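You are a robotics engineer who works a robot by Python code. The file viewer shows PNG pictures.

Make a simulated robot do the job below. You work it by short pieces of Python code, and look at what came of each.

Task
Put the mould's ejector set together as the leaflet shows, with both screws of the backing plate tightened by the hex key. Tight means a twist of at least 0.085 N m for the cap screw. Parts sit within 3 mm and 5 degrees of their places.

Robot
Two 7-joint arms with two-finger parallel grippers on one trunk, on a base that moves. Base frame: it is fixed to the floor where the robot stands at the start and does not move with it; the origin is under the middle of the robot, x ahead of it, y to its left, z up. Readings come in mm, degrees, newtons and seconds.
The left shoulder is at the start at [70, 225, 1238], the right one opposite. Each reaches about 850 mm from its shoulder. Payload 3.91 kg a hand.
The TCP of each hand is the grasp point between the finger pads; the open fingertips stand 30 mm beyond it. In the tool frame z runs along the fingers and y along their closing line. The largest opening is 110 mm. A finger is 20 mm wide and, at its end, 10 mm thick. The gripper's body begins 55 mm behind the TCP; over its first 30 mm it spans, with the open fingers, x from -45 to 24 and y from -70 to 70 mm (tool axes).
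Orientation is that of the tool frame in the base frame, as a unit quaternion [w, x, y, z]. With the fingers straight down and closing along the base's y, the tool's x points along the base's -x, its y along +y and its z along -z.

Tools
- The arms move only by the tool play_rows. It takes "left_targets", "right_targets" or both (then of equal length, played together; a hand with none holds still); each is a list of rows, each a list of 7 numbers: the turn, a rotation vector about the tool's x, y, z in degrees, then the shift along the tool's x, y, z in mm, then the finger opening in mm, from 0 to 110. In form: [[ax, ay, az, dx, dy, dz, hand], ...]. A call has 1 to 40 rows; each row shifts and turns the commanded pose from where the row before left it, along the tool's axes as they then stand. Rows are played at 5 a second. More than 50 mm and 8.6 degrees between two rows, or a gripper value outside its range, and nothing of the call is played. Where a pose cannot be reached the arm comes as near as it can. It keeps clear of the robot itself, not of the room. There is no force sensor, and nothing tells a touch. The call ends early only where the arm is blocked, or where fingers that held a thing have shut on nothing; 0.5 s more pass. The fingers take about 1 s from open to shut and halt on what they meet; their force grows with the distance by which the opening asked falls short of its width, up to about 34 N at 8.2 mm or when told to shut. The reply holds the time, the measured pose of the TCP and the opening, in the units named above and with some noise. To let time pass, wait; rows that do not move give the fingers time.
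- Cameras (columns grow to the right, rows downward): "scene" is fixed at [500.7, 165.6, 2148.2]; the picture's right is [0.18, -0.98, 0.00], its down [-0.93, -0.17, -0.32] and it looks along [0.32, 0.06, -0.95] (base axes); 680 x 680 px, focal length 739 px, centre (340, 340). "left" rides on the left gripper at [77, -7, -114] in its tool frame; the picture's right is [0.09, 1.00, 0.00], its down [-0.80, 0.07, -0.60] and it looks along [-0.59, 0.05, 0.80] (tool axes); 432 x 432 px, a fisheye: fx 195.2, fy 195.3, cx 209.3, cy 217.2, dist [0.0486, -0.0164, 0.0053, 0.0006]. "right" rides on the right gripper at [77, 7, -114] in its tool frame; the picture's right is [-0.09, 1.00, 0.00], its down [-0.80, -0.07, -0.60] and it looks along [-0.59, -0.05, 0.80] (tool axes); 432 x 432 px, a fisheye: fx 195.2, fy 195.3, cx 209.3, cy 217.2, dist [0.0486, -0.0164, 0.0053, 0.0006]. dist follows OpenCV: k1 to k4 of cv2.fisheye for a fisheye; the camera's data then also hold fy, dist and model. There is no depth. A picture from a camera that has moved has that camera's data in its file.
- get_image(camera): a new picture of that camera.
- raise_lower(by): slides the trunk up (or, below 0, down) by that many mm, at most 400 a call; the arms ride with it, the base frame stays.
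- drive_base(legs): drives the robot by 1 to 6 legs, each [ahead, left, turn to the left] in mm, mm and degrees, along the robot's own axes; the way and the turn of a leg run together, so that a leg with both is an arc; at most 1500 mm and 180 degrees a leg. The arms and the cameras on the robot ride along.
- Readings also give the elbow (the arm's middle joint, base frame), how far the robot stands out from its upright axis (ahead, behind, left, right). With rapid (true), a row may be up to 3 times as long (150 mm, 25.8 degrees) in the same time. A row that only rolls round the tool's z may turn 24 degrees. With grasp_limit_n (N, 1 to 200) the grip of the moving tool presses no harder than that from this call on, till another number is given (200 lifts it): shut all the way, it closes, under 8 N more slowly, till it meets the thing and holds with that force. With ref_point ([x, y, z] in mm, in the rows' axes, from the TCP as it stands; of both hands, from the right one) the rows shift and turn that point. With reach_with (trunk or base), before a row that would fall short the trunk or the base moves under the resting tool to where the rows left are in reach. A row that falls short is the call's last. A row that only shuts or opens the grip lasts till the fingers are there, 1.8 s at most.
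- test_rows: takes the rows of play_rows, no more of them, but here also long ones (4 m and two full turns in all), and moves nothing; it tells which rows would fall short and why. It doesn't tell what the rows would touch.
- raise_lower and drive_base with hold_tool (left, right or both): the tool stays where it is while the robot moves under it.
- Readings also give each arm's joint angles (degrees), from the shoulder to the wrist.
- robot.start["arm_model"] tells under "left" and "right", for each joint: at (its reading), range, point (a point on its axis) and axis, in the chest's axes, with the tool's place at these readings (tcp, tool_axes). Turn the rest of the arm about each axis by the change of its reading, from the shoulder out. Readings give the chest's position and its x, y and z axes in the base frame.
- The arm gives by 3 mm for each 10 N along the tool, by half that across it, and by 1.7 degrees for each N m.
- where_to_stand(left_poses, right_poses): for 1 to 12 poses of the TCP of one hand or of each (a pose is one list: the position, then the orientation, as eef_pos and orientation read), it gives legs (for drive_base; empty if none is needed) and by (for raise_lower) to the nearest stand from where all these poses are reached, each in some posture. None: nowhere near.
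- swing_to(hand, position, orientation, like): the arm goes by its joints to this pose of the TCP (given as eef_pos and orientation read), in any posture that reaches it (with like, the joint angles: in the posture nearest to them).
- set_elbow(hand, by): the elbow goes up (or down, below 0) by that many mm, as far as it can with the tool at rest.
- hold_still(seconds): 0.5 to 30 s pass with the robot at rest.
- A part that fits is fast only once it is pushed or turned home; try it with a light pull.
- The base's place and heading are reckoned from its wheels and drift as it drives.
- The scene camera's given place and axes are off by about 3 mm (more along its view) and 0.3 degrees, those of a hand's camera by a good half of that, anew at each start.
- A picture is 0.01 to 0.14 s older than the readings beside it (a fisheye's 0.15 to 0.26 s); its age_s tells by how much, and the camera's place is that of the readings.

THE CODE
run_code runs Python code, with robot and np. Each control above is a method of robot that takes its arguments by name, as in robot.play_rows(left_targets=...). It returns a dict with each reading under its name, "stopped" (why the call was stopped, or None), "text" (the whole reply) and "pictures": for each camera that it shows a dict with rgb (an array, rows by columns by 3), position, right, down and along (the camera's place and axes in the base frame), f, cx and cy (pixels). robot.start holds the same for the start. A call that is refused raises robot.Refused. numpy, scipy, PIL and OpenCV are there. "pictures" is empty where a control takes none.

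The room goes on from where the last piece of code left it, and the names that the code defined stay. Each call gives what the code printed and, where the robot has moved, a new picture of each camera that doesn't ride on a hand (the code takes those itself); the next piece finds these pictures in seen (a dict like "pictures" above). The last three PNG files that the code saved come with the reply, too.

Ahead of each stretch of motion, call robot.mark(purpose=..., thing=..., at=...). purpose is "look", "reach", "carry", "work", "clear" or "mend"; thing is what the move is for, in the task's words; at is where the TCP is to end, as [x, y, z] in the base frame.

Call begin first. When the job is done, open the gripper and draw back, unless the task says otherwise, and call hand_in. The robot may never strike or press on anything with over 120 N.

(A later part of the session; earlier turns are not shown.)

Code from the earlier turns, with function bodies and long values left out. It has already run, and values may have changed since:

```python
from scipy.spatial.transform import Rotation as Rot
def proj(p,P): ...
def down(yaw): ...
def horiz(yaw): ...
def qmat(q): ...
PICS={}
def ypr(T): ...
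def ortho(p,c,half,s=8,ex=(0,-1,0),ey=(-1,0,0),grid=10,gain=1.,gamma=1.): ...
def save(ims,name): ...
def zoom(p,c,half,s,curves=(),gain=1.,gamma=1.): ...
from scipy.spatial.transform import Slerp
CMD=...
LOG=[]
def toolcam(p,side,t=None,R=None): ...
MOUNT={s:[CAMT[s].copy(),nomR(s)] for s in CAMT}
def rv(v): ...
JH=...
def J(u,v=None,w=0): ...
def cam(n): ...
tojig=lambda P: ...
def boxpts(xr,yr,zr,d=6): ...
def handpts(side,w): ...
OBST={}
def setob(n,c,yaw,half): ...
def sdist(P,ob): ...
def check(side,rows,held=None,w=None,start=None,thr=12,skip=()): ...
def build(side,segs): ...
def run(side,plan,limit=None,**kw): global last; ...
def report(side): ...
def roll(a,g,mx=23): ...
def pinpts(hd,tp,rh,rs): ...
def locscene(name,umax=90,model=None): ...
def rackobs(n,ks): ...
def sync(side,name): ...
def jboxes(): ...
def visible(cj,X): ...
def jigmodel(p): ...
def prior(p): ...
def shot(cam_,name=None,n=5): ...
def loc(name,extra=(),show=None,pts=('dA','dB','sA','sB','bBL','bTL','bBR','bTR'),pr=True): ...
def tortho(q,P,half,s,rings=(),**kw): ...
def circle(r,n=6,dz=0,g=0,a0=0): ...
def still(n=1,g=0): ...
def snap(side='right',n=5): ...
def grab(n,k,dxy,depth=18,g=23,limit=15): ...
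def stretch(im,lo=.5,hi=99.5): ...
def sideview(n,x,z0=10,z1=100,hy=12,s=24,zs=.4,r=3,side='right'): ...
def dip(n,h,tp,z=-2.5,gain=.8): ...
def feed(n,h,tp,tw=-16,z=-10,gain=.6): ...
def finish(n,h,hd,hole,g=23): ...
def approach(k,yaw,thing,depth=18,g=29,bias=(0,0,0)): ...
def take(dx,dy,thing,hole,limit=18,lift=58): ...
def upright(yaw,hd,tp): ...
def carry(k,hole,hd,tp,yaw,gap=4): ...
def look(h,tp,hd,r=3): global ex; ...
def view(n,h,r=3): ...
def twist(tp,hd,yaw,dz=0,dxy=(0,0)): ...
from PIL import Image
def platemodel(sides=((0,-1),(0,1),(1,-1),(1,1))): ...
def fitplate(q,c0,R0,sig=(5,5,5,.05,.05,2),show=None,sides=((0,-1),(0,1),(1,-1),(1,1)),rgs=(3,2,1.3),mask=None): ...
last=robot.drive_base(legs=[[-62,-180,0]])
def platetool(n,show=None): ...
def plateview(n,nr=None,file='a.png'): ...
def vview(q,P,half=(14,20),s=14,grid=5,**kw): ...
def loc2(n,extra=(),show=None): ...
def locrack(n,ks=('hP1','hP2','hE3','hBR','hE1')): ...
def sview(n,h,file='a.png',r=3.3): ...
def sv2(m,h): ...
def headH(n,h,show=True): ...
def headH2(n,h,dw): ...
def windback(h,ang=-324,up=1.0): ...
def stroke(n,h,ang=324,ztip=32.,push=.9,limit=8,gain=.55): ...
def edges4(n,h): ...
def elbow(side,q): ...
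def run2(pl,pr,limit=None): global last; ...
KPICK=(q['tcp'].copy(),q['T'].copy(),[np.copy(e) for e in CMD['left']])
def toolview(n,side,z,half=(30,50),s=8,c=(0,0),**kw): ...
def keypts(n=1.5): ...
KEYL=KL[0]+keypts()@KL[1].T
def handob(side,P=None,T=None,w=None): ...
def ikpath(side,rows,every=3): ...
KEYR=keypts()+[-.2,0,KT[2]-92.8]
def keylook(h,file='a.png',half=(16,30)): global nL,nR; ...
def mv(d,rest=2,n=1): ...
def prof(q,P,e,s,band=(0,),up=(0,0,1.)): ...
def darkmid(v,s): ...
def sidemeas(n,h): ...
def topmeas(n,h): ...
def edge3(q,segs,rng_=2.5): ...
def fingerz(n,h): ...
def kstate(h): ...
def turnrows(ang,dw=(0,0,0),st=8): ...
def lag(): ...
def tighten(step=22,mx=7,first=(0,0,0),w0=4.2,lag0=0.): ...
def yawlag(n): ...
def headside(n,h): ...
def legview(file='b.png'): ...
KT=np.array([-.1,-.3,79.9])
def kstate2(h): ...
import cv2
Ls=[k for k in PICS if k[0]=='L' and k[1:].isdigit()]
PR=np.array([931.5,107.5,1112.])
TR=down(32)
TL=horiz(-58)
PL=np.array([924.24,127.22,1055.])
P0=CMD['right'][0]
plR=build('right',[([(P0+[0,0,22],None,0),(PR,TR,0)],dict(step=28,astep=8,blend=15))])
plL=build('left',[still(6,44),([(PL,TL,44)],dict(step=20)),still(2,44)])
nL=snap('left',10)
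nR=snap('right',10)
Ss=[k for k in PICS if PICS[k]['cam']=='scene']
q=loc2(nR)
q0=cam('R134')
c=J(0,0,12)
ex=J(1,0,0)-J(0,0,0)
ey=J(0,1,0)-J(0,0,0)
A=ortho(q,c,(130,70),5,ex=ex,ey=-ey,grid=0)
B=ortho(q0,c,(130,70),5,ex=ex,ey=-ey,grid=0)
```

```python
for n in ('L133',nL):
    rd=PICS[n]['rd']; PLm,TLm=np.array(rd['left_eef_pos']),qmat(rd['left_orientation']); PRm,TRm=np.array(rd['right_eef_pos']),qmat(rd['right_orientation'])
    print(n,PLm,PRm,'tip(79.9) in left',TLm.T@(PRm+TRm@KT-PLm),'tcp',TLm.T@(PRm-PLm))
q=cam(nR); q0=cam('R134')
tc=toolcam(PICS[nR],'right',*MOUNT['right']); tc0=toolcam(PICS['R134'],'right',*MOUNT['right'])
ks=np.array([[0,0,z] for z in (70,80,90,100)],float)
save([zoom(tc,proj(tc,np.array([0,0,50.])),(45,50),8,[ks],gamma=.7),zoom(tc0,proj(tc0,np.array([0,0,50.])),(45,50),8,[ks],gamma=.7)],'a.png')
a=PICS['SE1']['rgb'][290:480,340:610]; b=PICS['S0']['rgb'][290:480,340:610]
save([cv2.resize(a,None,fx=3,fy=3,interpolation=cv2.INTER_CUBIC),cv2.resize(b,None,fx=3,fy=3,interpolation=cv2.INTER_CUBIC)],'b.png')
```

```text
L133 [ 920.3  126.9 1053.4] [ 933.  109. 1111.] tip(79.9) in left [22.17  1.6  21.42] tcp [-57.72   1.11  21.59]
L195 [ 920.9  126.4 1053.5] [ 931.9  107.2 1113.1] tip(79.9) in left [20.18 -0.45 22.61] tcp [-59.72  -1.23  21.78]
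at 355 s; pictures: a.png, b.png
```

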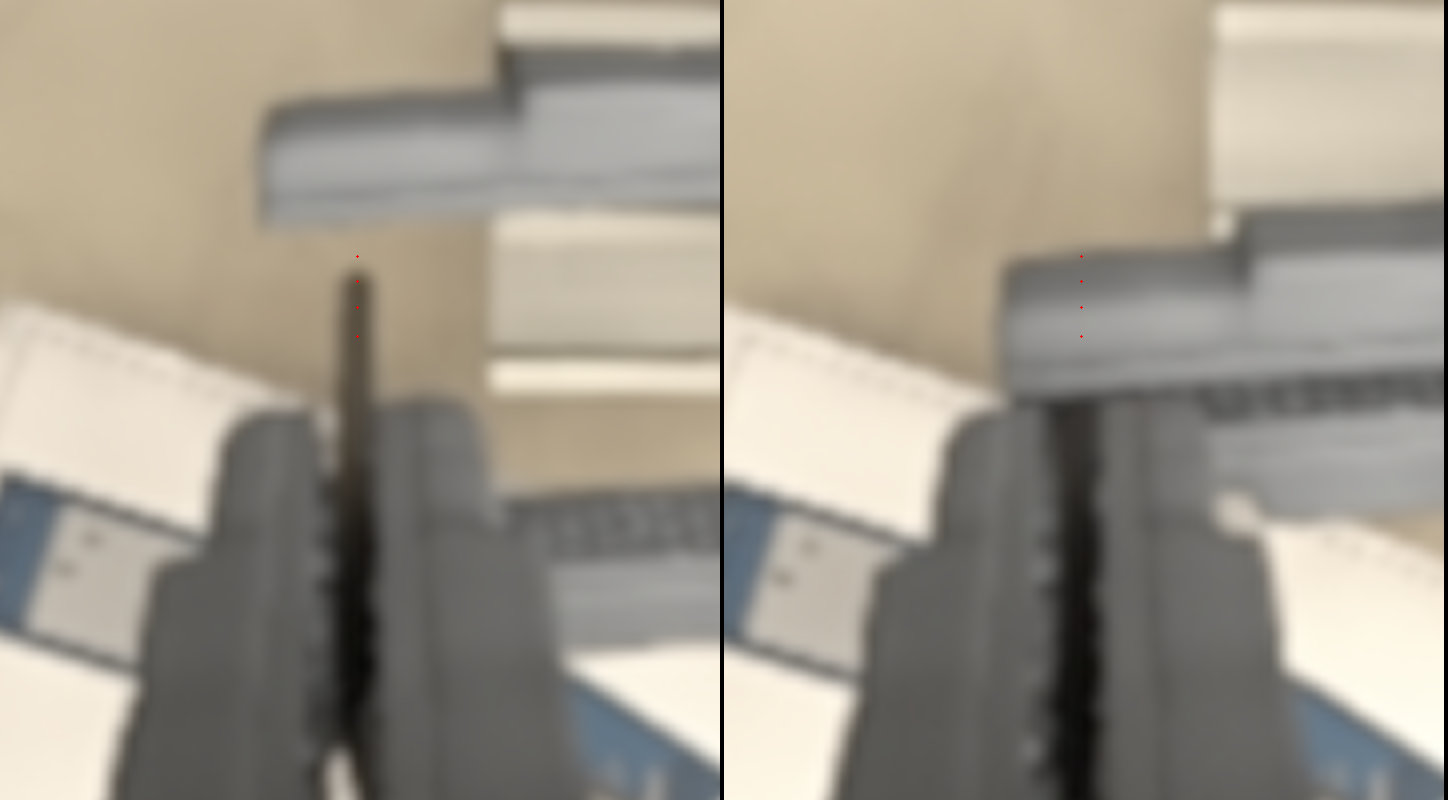

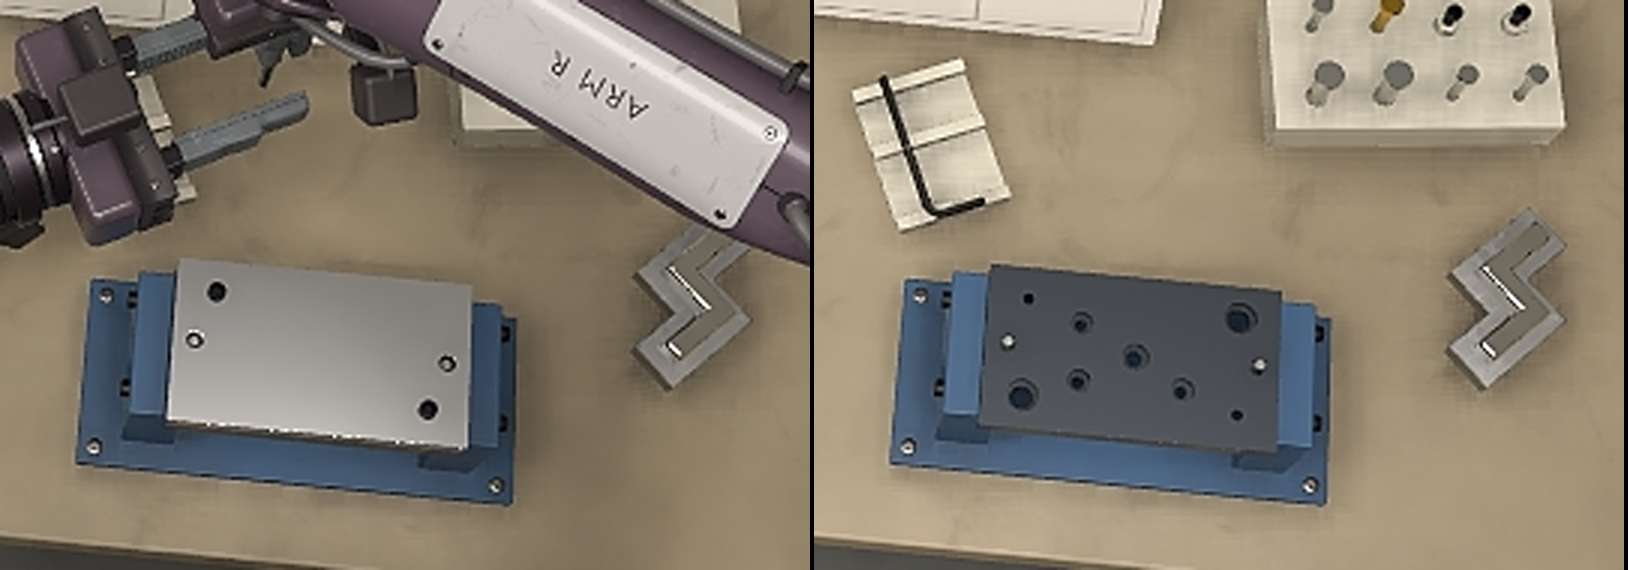

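```python
PL2=CMD['left'][0]+TL@[10.5,0.3,1.0]
robot.mark(purpose="reach",thing="hex key, taken over by the left hand",at=[round(float(v)) for v in PL2])
pl=build('left',[([(PL2,TL,16)],dict(step=5)),still(2,16)]); print(np.round(pl[0],1))
run('left',pl,limit=28)
nL=snap('left',10); nR=snap('right',6)
rd=last; PLm,TLm=np.array(rd['left_eef_pos']),qmat(rd['left_orientation']); PRm,TRm=np.array(rd['right_eef_pos']),qmat(rd['right_orientation'])
print('tip in left',TLm.T@(PRm+TRm@[0,0,92.]-PLm))
save([toolview(nL,'left',21,(30,40),10,c=(0,0),grid=5),toolview('L133','left',21,(30,40),10,c=(0,0),grid=5)],'a.png')
```

```text
[[ 0.   0.  -0.   1.7  0.1  0.2 39.3]
 [ 0.   0.   0.   3.5  0.1  0.3 30. ]
 [ 0.   0.   0.   3.5  0.1  0.3 20.7]
 [ 0.   0.   0.   1.8  0.1  0.2 16. ]
 [ 0.   0.   0.   0.   0.   0.  16. ]
 [ 0.   0.   0.   0.   0.   0.  16. ]]
left cmd [ 925.02  126.53 1044.5 ] meas-cmd [-2.32 -0.63 -2.7 ] [0.01 0.18 0.23] w 15.7 j [62.6, 64.3, -99.2, 118.5, 21.7, 7.9, 63.6] chest 1239.8 t 356.4
tip in left [20.57 -1.78 20.86]
at 356 s; pictures: scene, a.png
```

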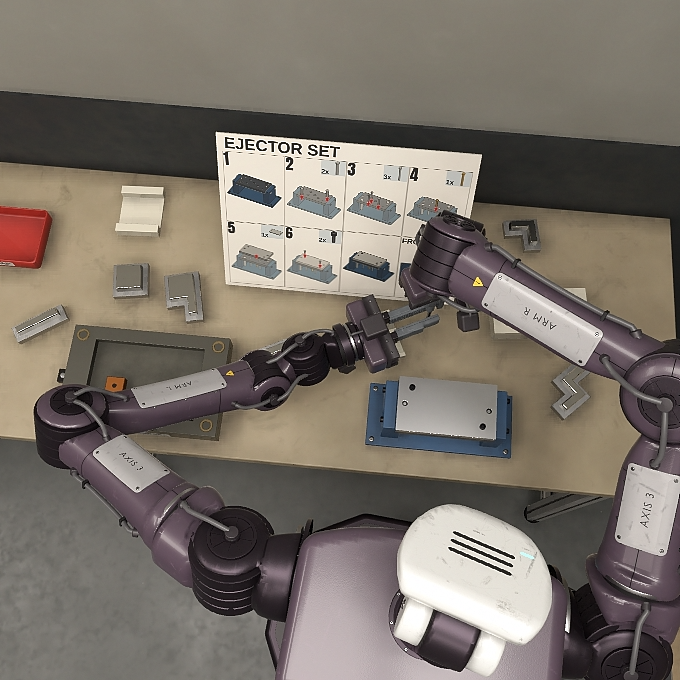

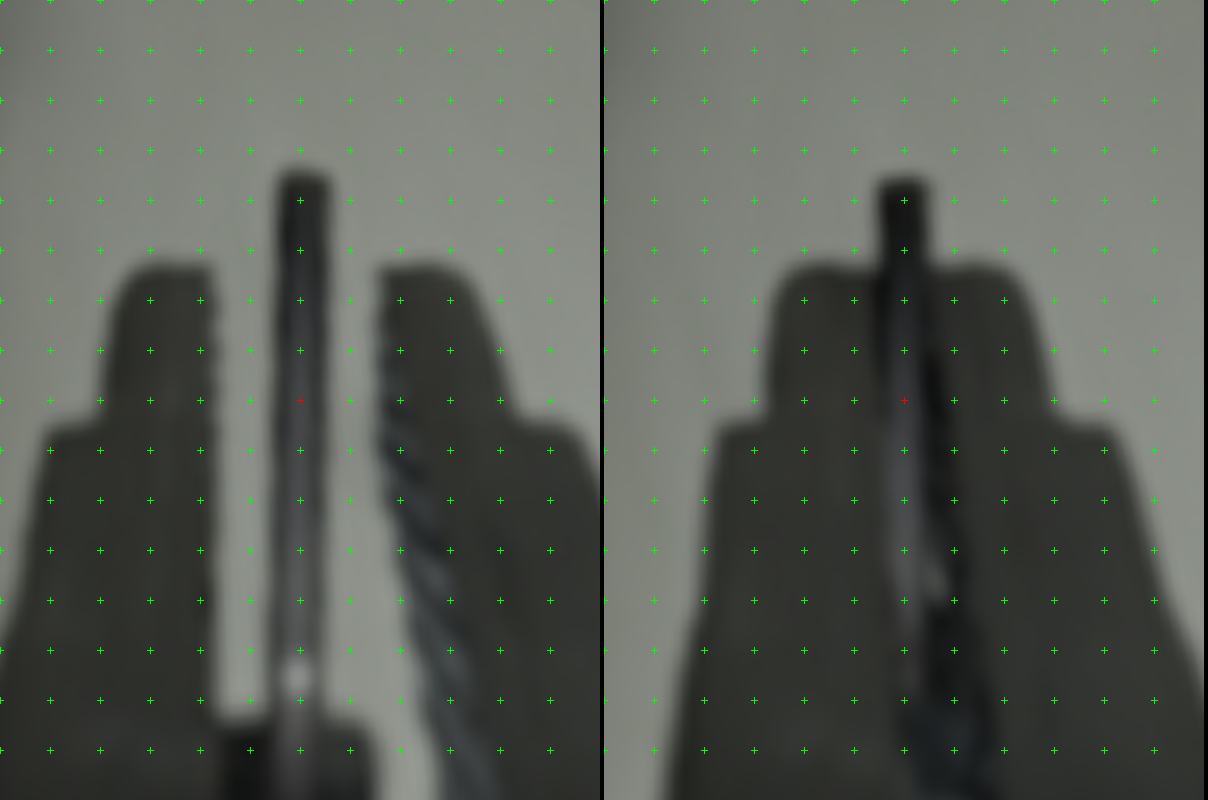

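```python
run('left',build('left',[0]),limit=28)
print(last['left_grip_width'],last['right_grip_width'])
nL=snap('left',8); nR=snap('right',6)
save([toolview(nL,'left',21,(30,40),10,c=(0,0),grid=5),toolview('L133','left',21,(30,40),10,c=(0,0),grid=5)],'a.png')
```

```text
left cmd [ 925.02  126.53 1044.5 ] meas-cmd [-2.42 -0.73 -2.3 ] [ 0.14 -0.08  0.16] w 4.5 j [62.7, 64.3, -99.2, 118.6, 21.6, 7.9, 63.4] chest 1239.8 t 357.7
4.5 4.3
at 358 s; pictures: scene, a.png
```

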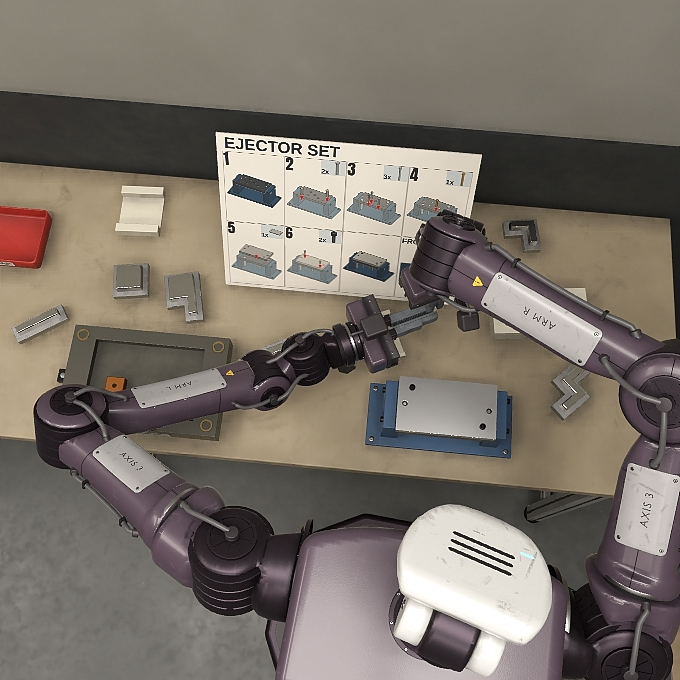

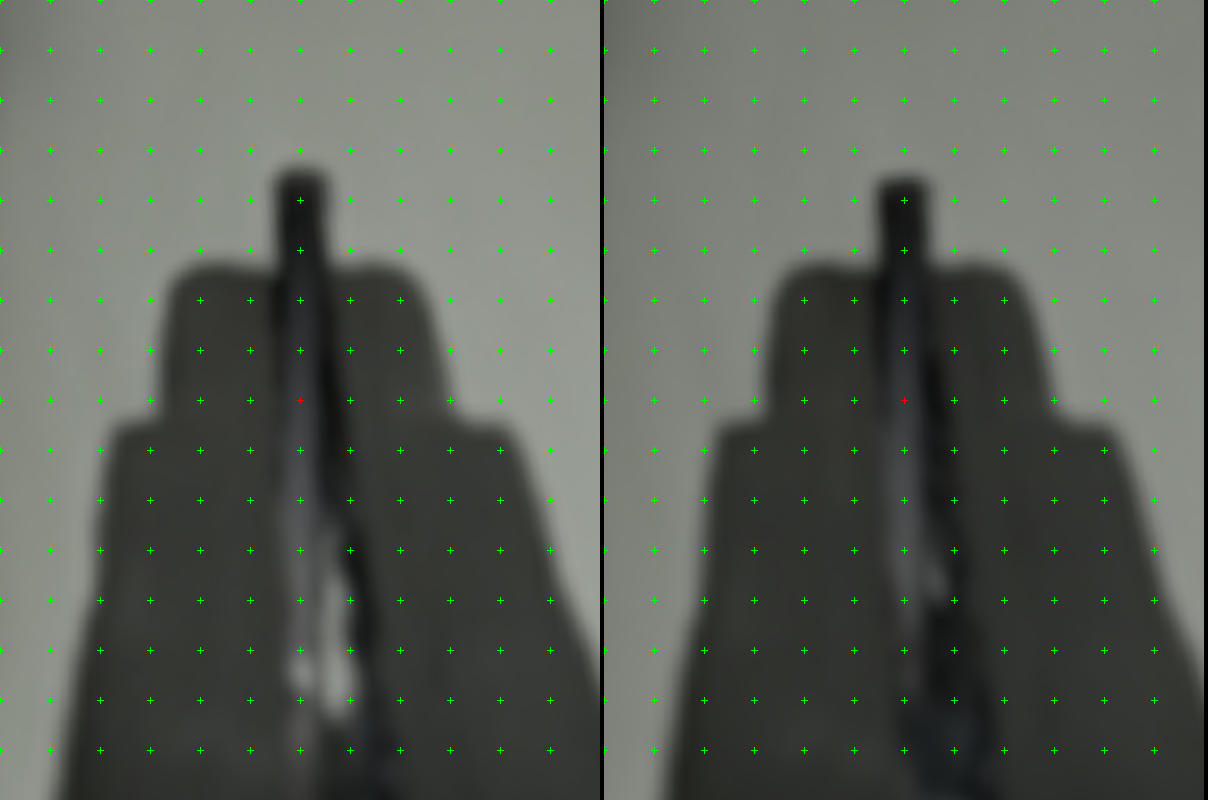

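```python
P0=CMD['right'][0]
pl=build('right',[36,([(P0+[0,0,58],None,44)],dict(step=22)),still(1,44)])
handob('left'); check('right',pl[0],thr=25); print(robot.test_rows(right_targets=pl[0])['text'][:200])
robot.mark(purpose="clear",thing="hex key, now held by the left hand",at=[round(float(v)) for v in pl[1][0]])
run('right',pl); print(last['left_grip_width'],last['left_eef_pos'])
nL=snap('left',6); nR=snap('right',8)
q=cam(nR); PLm,TLm=np.array(last['left_eef_pos'])+[.5,-.5,.5],qmat(last['left_orientation'])
Kw=KEYL@TLm.T+PLm
save([zoom(q,proj(q,Kw.mean(0)),(50,50),8,[Kw],gamma=.7),toolview(nL,'left',21,(30,40),10,c=(0,0),grid=5)],'a.png')
```

```text
rows 6 clearance {} end [ 931.5  107.5 1170. ]
every row is in reach
right cmd [ 931.5  107.5 1170. ] meas-cmd [-0.7 -0.7  1.2] [ 0.03 -0.11  0.41] w 43.8 j [135.9, -3.0, -120.1, 75.2, -72.0, 52.1, 132.0] chest 1239.4 t 359.9
4.4 [921.0, 125.4, 1043.6]
at 360 s; pictures: scene, a.png
```

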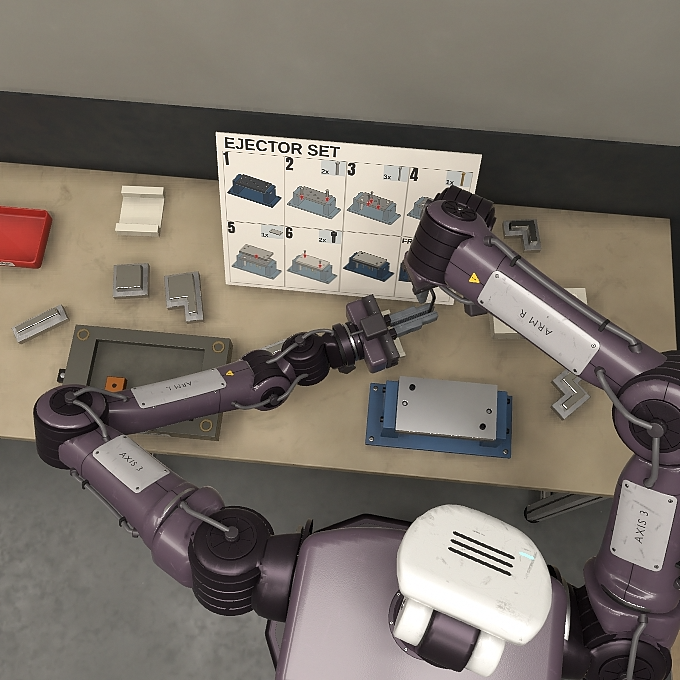

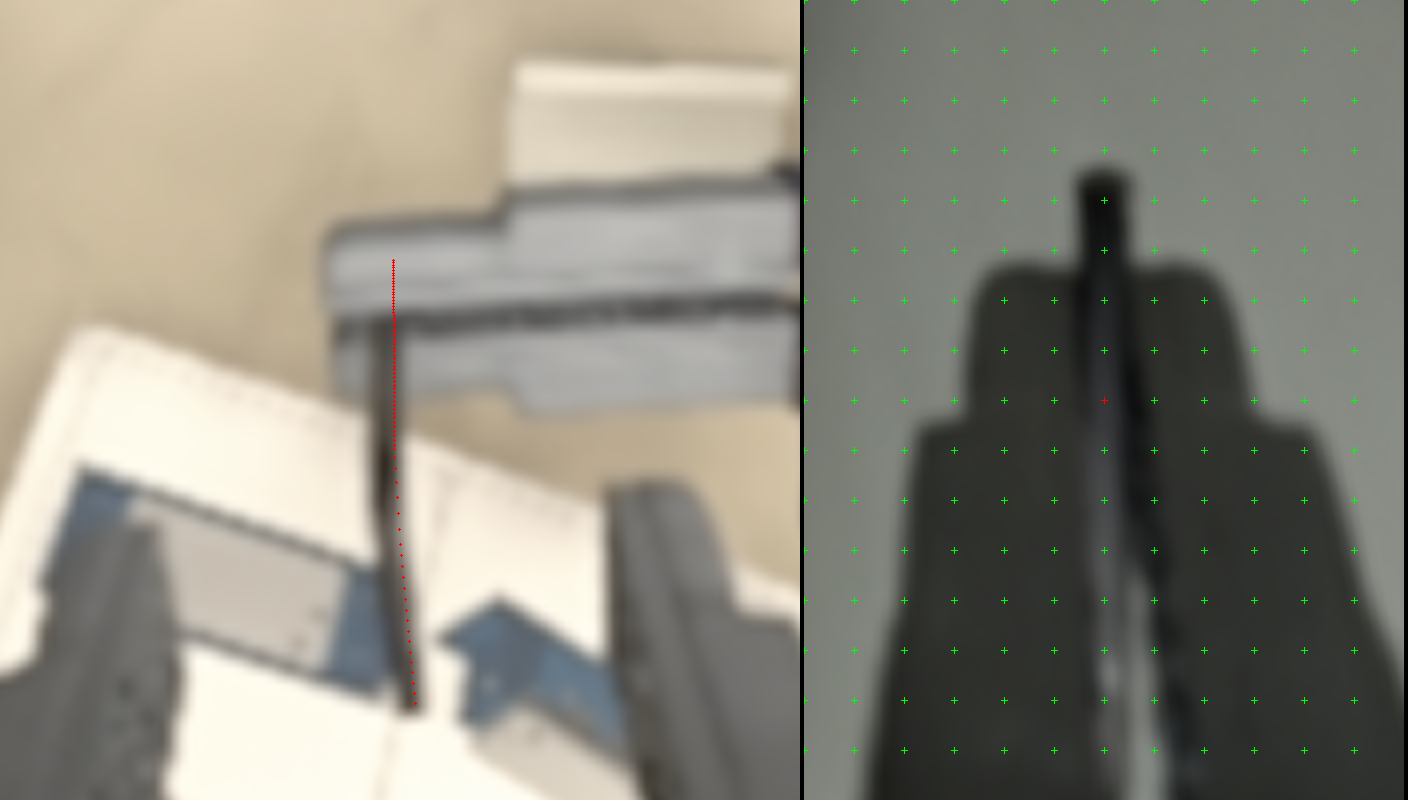

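```python
for s,e,r in LOG:
    if s=='left' and 200<r['clock']<340: print(r['clock'],e[0],np.round(ypr(e[1]),1) if 1 else '',e[2],r['left_eef_pos'],r['left_joint angles'])
TK=down(-151.5)
PRout=np.array([800.,-150.,1190.])
plR=build('right',[([(PRout,down(50),60)],dict(step=35))])
Tm=Slerp([0,1],Rot.from_matrix(np.array([TL,TK])))
PK=KPICK[2][0].copy()
plL=build('left',[still(4,0),([((935,185,1030),Tm(.6).as_matrix(),0),(PK+[0,0,60],TK,0),(PK+[0,0,24],TK,0)],dict(step=22,astep=7.5,blend=20)),still(2,0)])
for k in ('of','ob','ow','oc'): OBST.pop(k,None)
check('left',plL[0],held=KEYL,w=5,thr=30)
check('right',plR[0],thr=30)
print(robot.test_rows(left_targets=plL[0])['text'][:300]); print(robot.test_rows(right_targets=plR[0])['text'][:300])
# hand-to-hand clearance row by row
def traj(side,rows):
    P,T=CMD[side][:2]; o=[]
    for rw in rows: P,T=P+T@np.array(rw[3:6]),T@rv(np.array(rw[:3])); o.append((P,T,rw[6]))
    return o
tl,tr=traj('left',plL[0]),traj('right',plR[0])
from scipy.spatial import cKDTree
for i,(P,T,g) in enumerate(tl):
    Pr,Tr,gr=tr[min(i,len(tr)-1)]
    A=np.vstack(list(handpts('left',5).values())+[KEYL])@T.T+P; B=np.vstack(list(handpts('right',gr).values()))@Tr.T+Pr
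    print(i,P.round(0),round(cKDTree(B).query(A)[0].min()),end=' | ')
```

```text
269.4 [946.78 208.72 918.  ] [-151.5    0.     0. ] 18.0 [944.5, 207.4, 914.4] [107.6, 23.1, -127.3, 91.3, -59.5, 15.4, 5.4]
270.7 [946.99 208.32 918.  ] [-151.5    0.     0. ] 0.0 [944.9, 207.2, 914.8] [107.6, 23.0, -127.2, 91.1, -59.6, 15.6, 5.3]
271.9 [946.99 208.32 958.  ] [-151.5    0.     0. ] 0.0 [943.8, 207.7, 956.7] [112.0, 24.4, -125.0, 93.2, -63.4, 18.6, 5.3]
solution.py:74: UserWarning: Gimbal lock detected. Setting third angle to zero since it is not possible to uniquely determine all angles.
276.7 [ 924.24  127.22 1055.  ] [-58. -90.   0.] 0.0 [920.7, 127.1, 1053.4] [63.8, 65.4, -98.6, 119.9, 20.4, 7.1, 64.5]
281.3 [ 924.24  127.22 1055.  ] [-58. -90.   0.] 44.0 [920.8, 127.0, 1053.5] [63.8, 65.4, -98.5, 120.0, 20.3, 7.1, 64.6]
282.8 [ 863.  222. 1069.] [-58. -90.   0.] 44.0 [860.3, 220.5, 1068.8] [60.7, 88.9, -98.9, 130.1, 20.4, 21.1, 64.1]
rows 25 clearance {('fing', 'keyrest'): (13.0, 22), ('held', 'keyrest'): (22.7, 24)} end [946.99 208.32 942.  ]
rows 10 clearance {} end [ 800. -150. 1190.]
left hand would fall short: row 21 (row 21: the arm would meet the other arm; short by 10.0 mm and 6.0 degrees; another posture of the arm reaches the last pose; with reach_with the robot looks for a place from which the rows are in reach)
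every row is in reach
0 [ 925.  127. 1044.] 35 | 1 [ 925.  127. 1044.] 51 | 2 [ 925.  127. 1044.] 77 | 3 [ 925.  127. 1044.] 106 | 4 [ 926.  130. 1044.] 136 | 5 [ 927.  135. 1042.] 166 | 6 [ 928.  141. 1041.] 198 | 7 [ 929.  147. 1039.] 229 | 8 [ 930.  153. 1038.] 262 | 9 [ 931.  159. 1036.] 279 | 10 [ 932.  165. 1035.] 280 | 11 [ 933.  171. 1033.] 282 | 12 [ 934.  177. 1032.] 286 | 13 [ 935.  183. 1030.] 290 | 14 [ 936.  187. 1024.] 294 | 15 [ 938.  191. 1017.] 300 | 16 [ 940.  195. 1009.] 308 | 17 [ 942.  198. 1001.] 318 | 18 [944. 202. 993.] 317 | 19 [945. 205. 985.] 300 | 20 [947. 208. 973.] 285 | 21 [947. 208. 953.] 290 | 22 [947. 208. 942.] 294 | 23 [947. 208. 942.] 294 | 24 [947. 208. 942.] 294 |
at 360 s; pictures: scene
```

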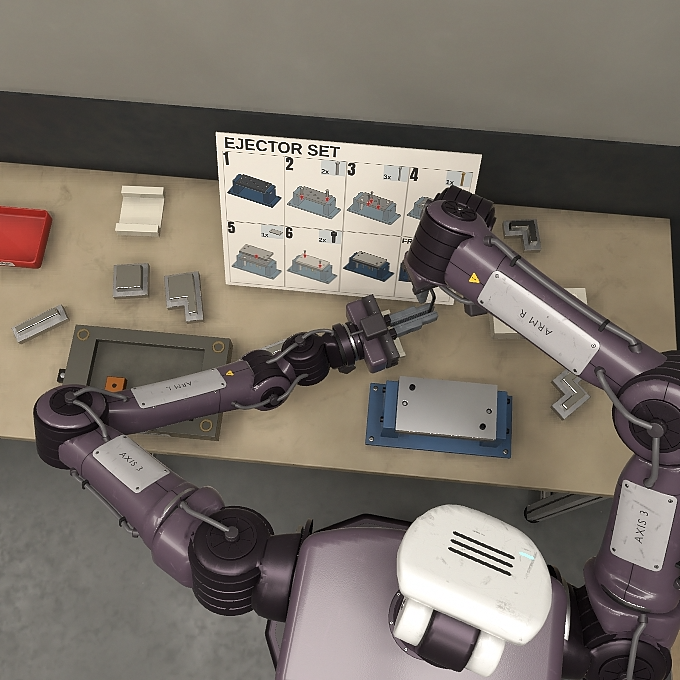

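```python
L,R=list(plL[0]),list(plR[0]); R+=[[0,0,0,0,0,0,R[-1][6]]]*(len(L)-len(R))
t=robot.test_rows(left_targets=L,right_targets=R)['text']; print(t[:300])
if t.startswith('every row'):
    robot.mark(purpose="carry",thing="hex key to its rest",at=[947,208,918])
    run2(plL,plR)
    nL=snap('left',10)
    Lp=[n for n in Ls if 268<PICS[n]['rd']['clock']<273]; print([(n,PICS[n]['rd']['clock']) for n in Lp])
    zt=last['left_eef_pos'][2]+1.4-893; print(zt)
    save([toolview(nL,'left',zt,(40,45),8,c=(0,10),grid=5),toolview(nL,'left',21.5,(40,45),8,c=(0,10),grid=5)],'a.png')
```

```text
every row is in reach
left cmd [946.99 208.32 942.  ] meas-cmd [-1.19 -0.22 -2.4 ] [0.14 0.39 0.21] w 4.4 j [110.6, 23.6, -126.5, 92.4, -61.5, 17.7, 5.5] chest 1239.3 t 365.8
right cmd [ 800. -150. 1190.] meas-cmd [1.2 2.  0.2] [ 0.26 -0.01  0.21] w 58.8 j [160.5, 46.7, -128.3, 123.0, -83.5, 46.1, 102.9] chest 1239.3 t 365.8
Traceback (most recent call last):
  File "code191", line 7, in <module>
    Lp=[n for n in Ls if 268<PICS[n]['rd']['clock']<273]; print([(n,PICS[n]['rd']['clock']) for n in Lp])
                             ~~~~~~~^^^^^^
KeyError: 'rd'
at 366 s; pictures: scene
```

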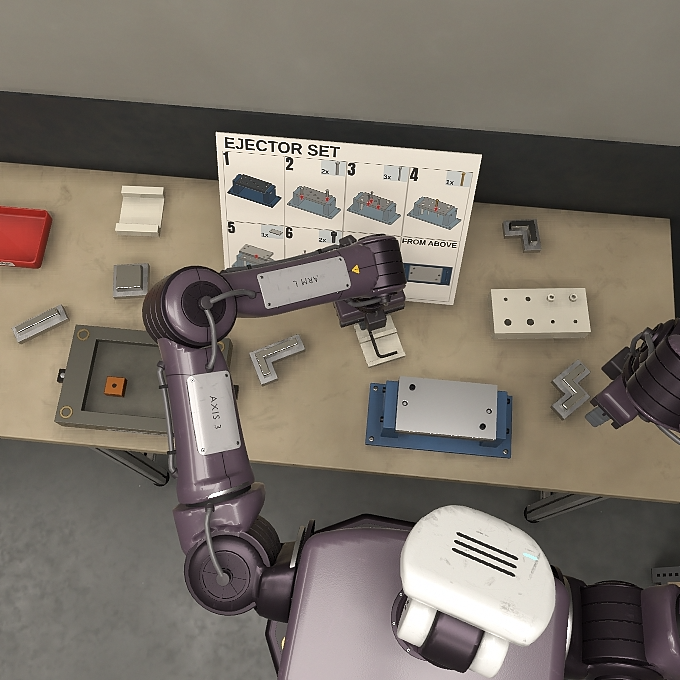

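```python
Lp=[n for n in Ls if 'rd' in PICS[n] and 266<PICS[n]['rd']['clock']<273]; print([(n,PICS[n]['rd']['clock'],PICS[n]['rd']['left_eef_pos']) for n in Lp])
zt=last['left_eef_pos'][2]+1.4-893; print(zt,last['left_eef_pos'])
ims=[toolview(nL,'left',zt,(35,40),8,c=(0,10),grid=5)]+[toolview(n,'left',PICS[n]['rd']['left_eef_pos'][2]+1.4-893,(35,40),8,c=(0,10),grid=5) for n in Lp[-2:]]
save(ims,'a.png')
nR=snap('right',6); save([PICS[nL]['rgb'],PICS[nR]['rgb']],'b.png')
```

```text
[('L124', 268.3, [938.5, 198.4, 933.3]), ('L125', 269.4, [944.5, 207.4, 914.4]), ('L126', 270.7, [944.9, 207.2, 914.8]), ('L127', 271.9, [943.8, 207.7, 956.7])]
48.0 [945.8, 208.1, 939.6]
at 366 s; pictures: a.png, b.png
```

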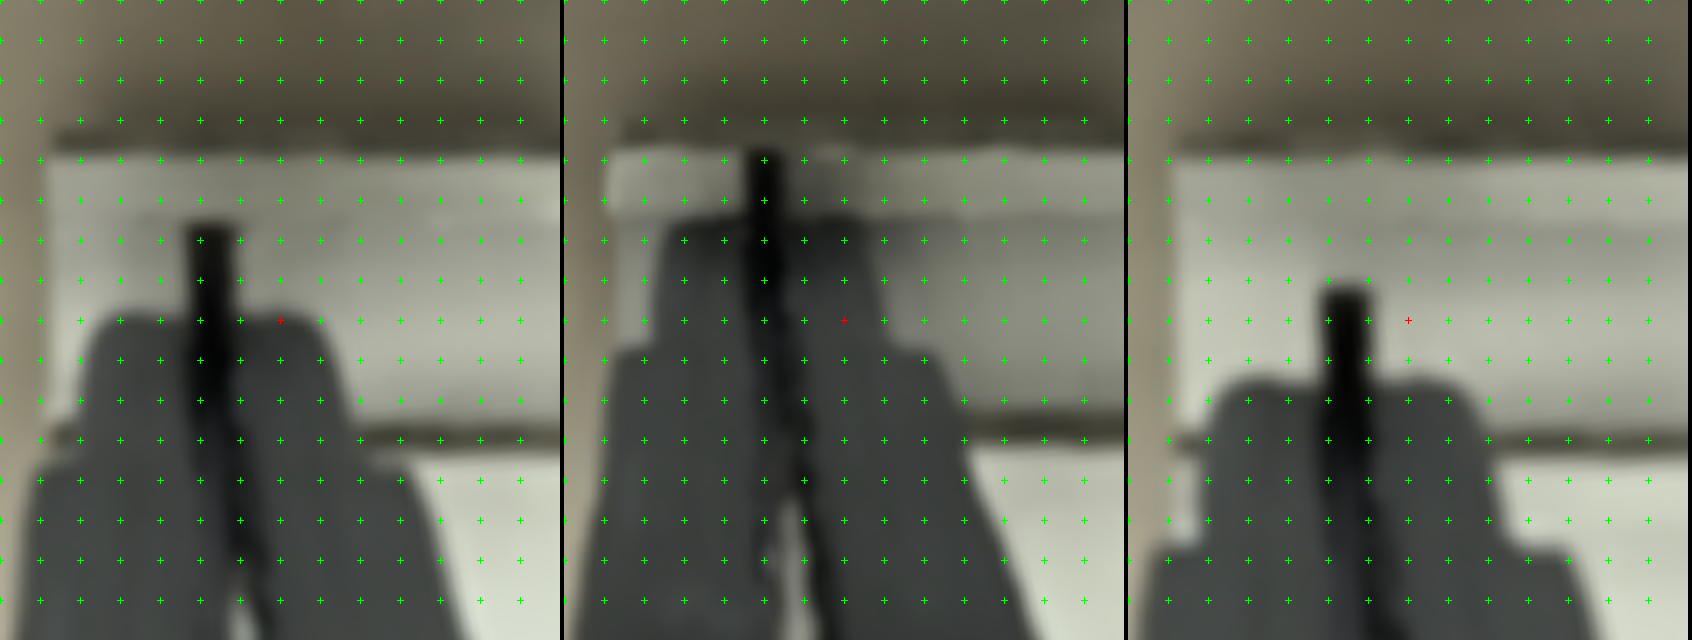

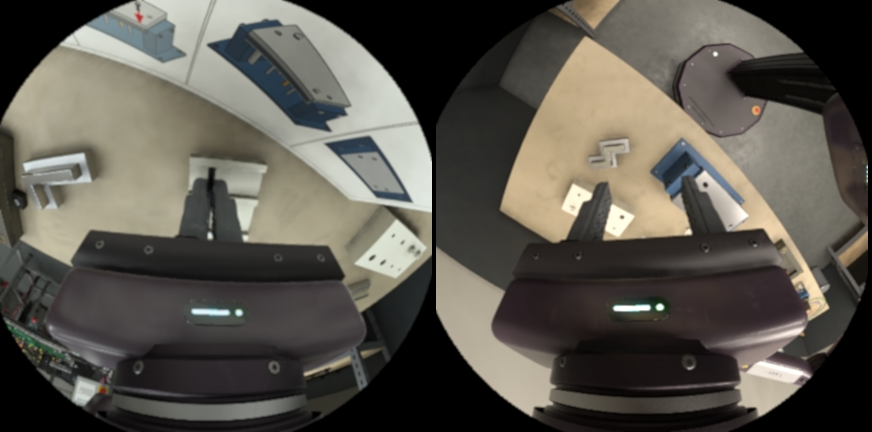

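```python
PD=CMD['left'][0]+TK@[-.8,0,23.8]
pl=build('left',[([(PD,TK,0)],dict(step=8)),still(1,0)]); print(np.round(pl[0],1))
run('left',pl); print(last['left_eef_pos'])
nL=snap('left',8); shot('scene','SE2',8)
save([toolview(nL,'left',21.5,(35,40),8,c=(0,10),grid=5),toolview('L126','left',21.5,(35,40),8,c=(0,10),grid=5)],'a.png')
save([cv2.resize(PICS[n]['rgb'][295:375,340:420],None,fx=8,fy=8,interpolation=cv2.INTER_CUBIC) for n in ('SE2','S0')],'b.png')
```

```text
[[ 0.   0.  -0.  -0.1  0.   4.   0. ]
 [ 0.   0.   0.  -0.3 -0.   7.9  0. ]
 [ 0.   0.   0.  -0.3 -0.   7.9  0. ]
 [ 0.   0.   0.  -0.1  0.   4.   0. ]
 [ 0.   0.   0.   0.   0.   0.   0. ]]
left cmd [946.29 207.94 918.2 ] meas-cmd [-3.19 -0.54 -4.  ] [0.14 0.39 0.21] w 4.4 j [107.6, 23.2, -127.2, 91.5, -59.7, 15.5, 5.4] chest 1239.3 t 367.3
[943.1, 207.4, 914.2]
at 367 s; pictures: scene, a.png, b.png
```

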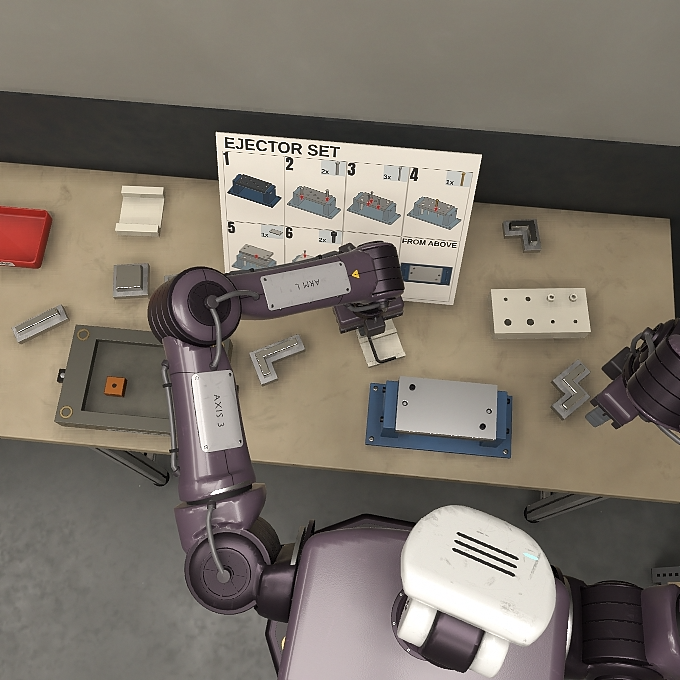

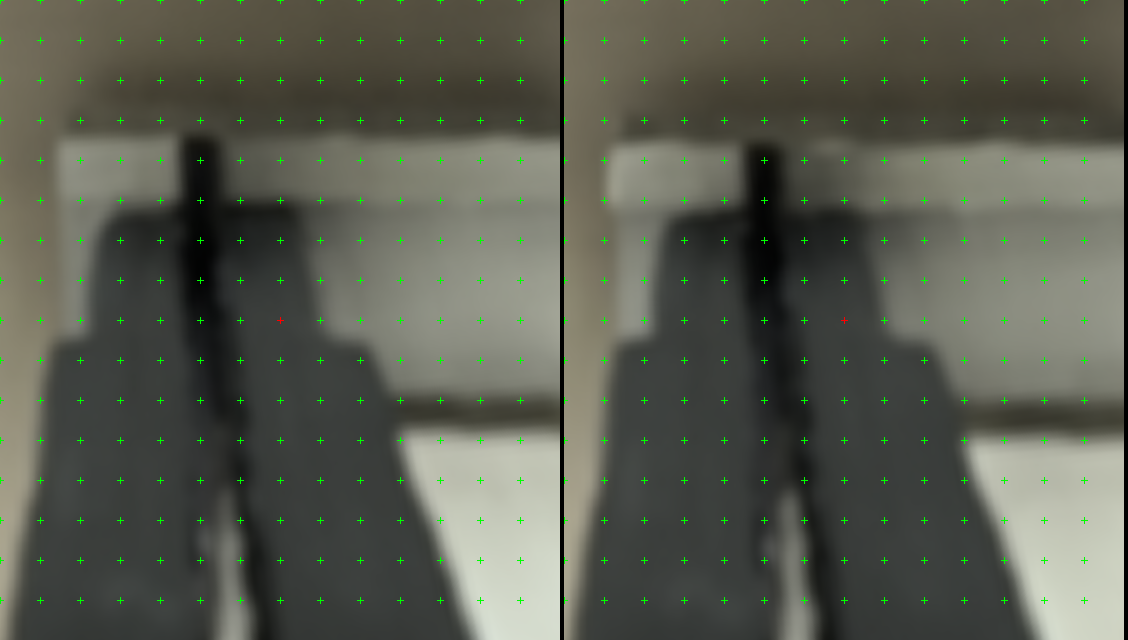

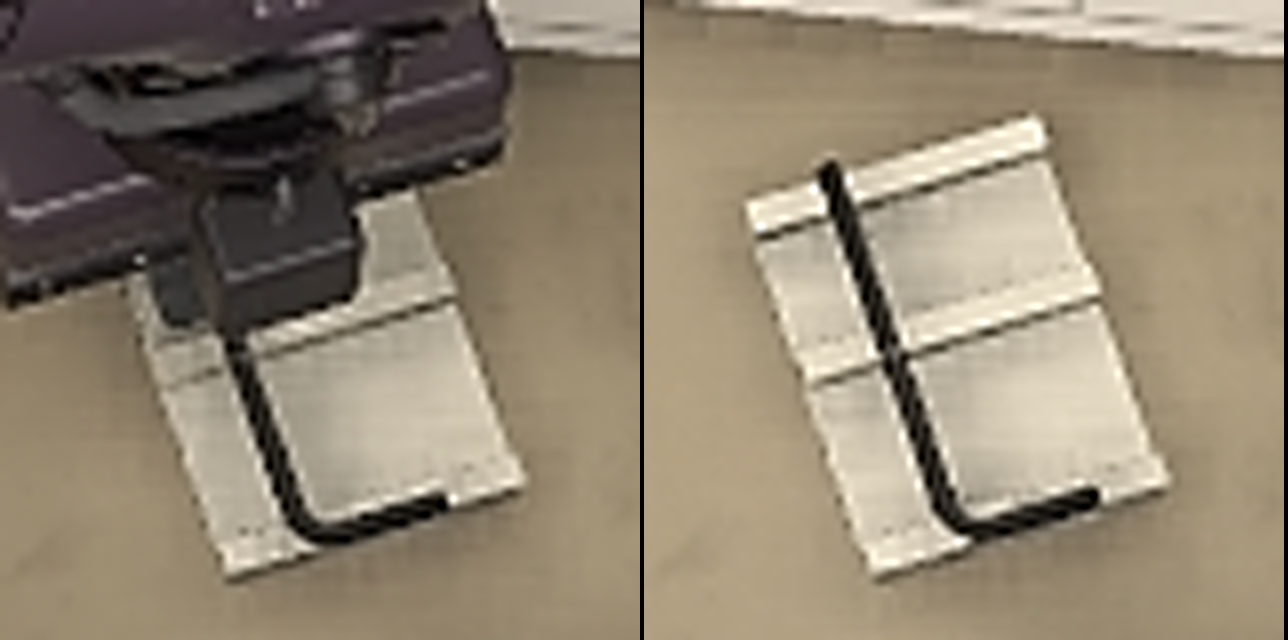

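```python
P0=CMD['left'][0]; PLout=np.array([840.,330.,1120.])
pl=build('left',[20,([(P0+[0,0,50],None,24),(PLout,None,60)],dict(step=28,blend=20)),still(1,60)])
check('left',pl[0],thr=30); t=robot.test_rows(left_targets=pl[0])['text']; print(t[:200]); print(np.round(pl[0],1))
if t.startswith('every row'):
    robot.mark(purpose="clear",thing="hex key on its rest",at=[840,330,1120])
    run('left',pl)
    shot('scene','SE3',16)
    save([cv2.resize(PICS[n]['rgb'][270:480,335:615],None,fx=3,fy=3,interpolation=cv2.INTER_CUBIC) for n in ('SE3','S0')],'b.png')
    Image.fromarray(np.vstack([cv2.resize(PICS[n]['rgb'][120:500],None,fx=2,fy=2,interpolation=cv2.INTER_CUBIC) for n in ('SE3','S0')])).save('a.png')
```

```text
rows 13 clearance {('fing', 'table'): (7.9, 0), ('fing', 'keyrest'): (-9.2, 0)} end [ 840.  330. 1120.]
every row is in reach
[[  0.    0.    0.    0.    0.    0.   20. ]
 [  0.    0.   -0.    0.    0.  -13.6  21.1]
 [  0.    0.    0.   -0.2  -1.  -26.7  23.3]
 [  0.    0.    0.   -2.6 -11.8 -22.   26.9]
 [  0.    0.    0.   -4.3 -19.3 -18.6  31.3]
 [  0.    0.    0.   -4.3 -19.4 -18.6  35.7]
 [  0.    0.    0.   -4.3 -19.4 -18.6  40.1]
 [  0.    0.    0.   -4.3 -19.4 -18.6  44.6]
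 [  0.    0.    0.   -4.3 -19.4 -18.6  49. ]
 [  0.    0.    0.   -4.3 -19.4 -18.6  53.4]
 [  0.    0.    0.   -4.3 -19.4 -18.6  57.8]
 [  0.    0.    0.   -2.2  -9.7  -9.3  60. ]
 [  0.    0.    0.    0.    0.    0.   60. ]]
left cmd [ 840.  330. 1120.] meas-cmd [-3.8 -1.4 -1.4] [-0.33  0.39  0.1 ] w 60.3 j [147.5, 51.4, -131.1, 119.3, -81.0, 32.3, -3.8] chest 1240.4 t 371.7
at 372 s; pictures: scene, b.png, a.png
```

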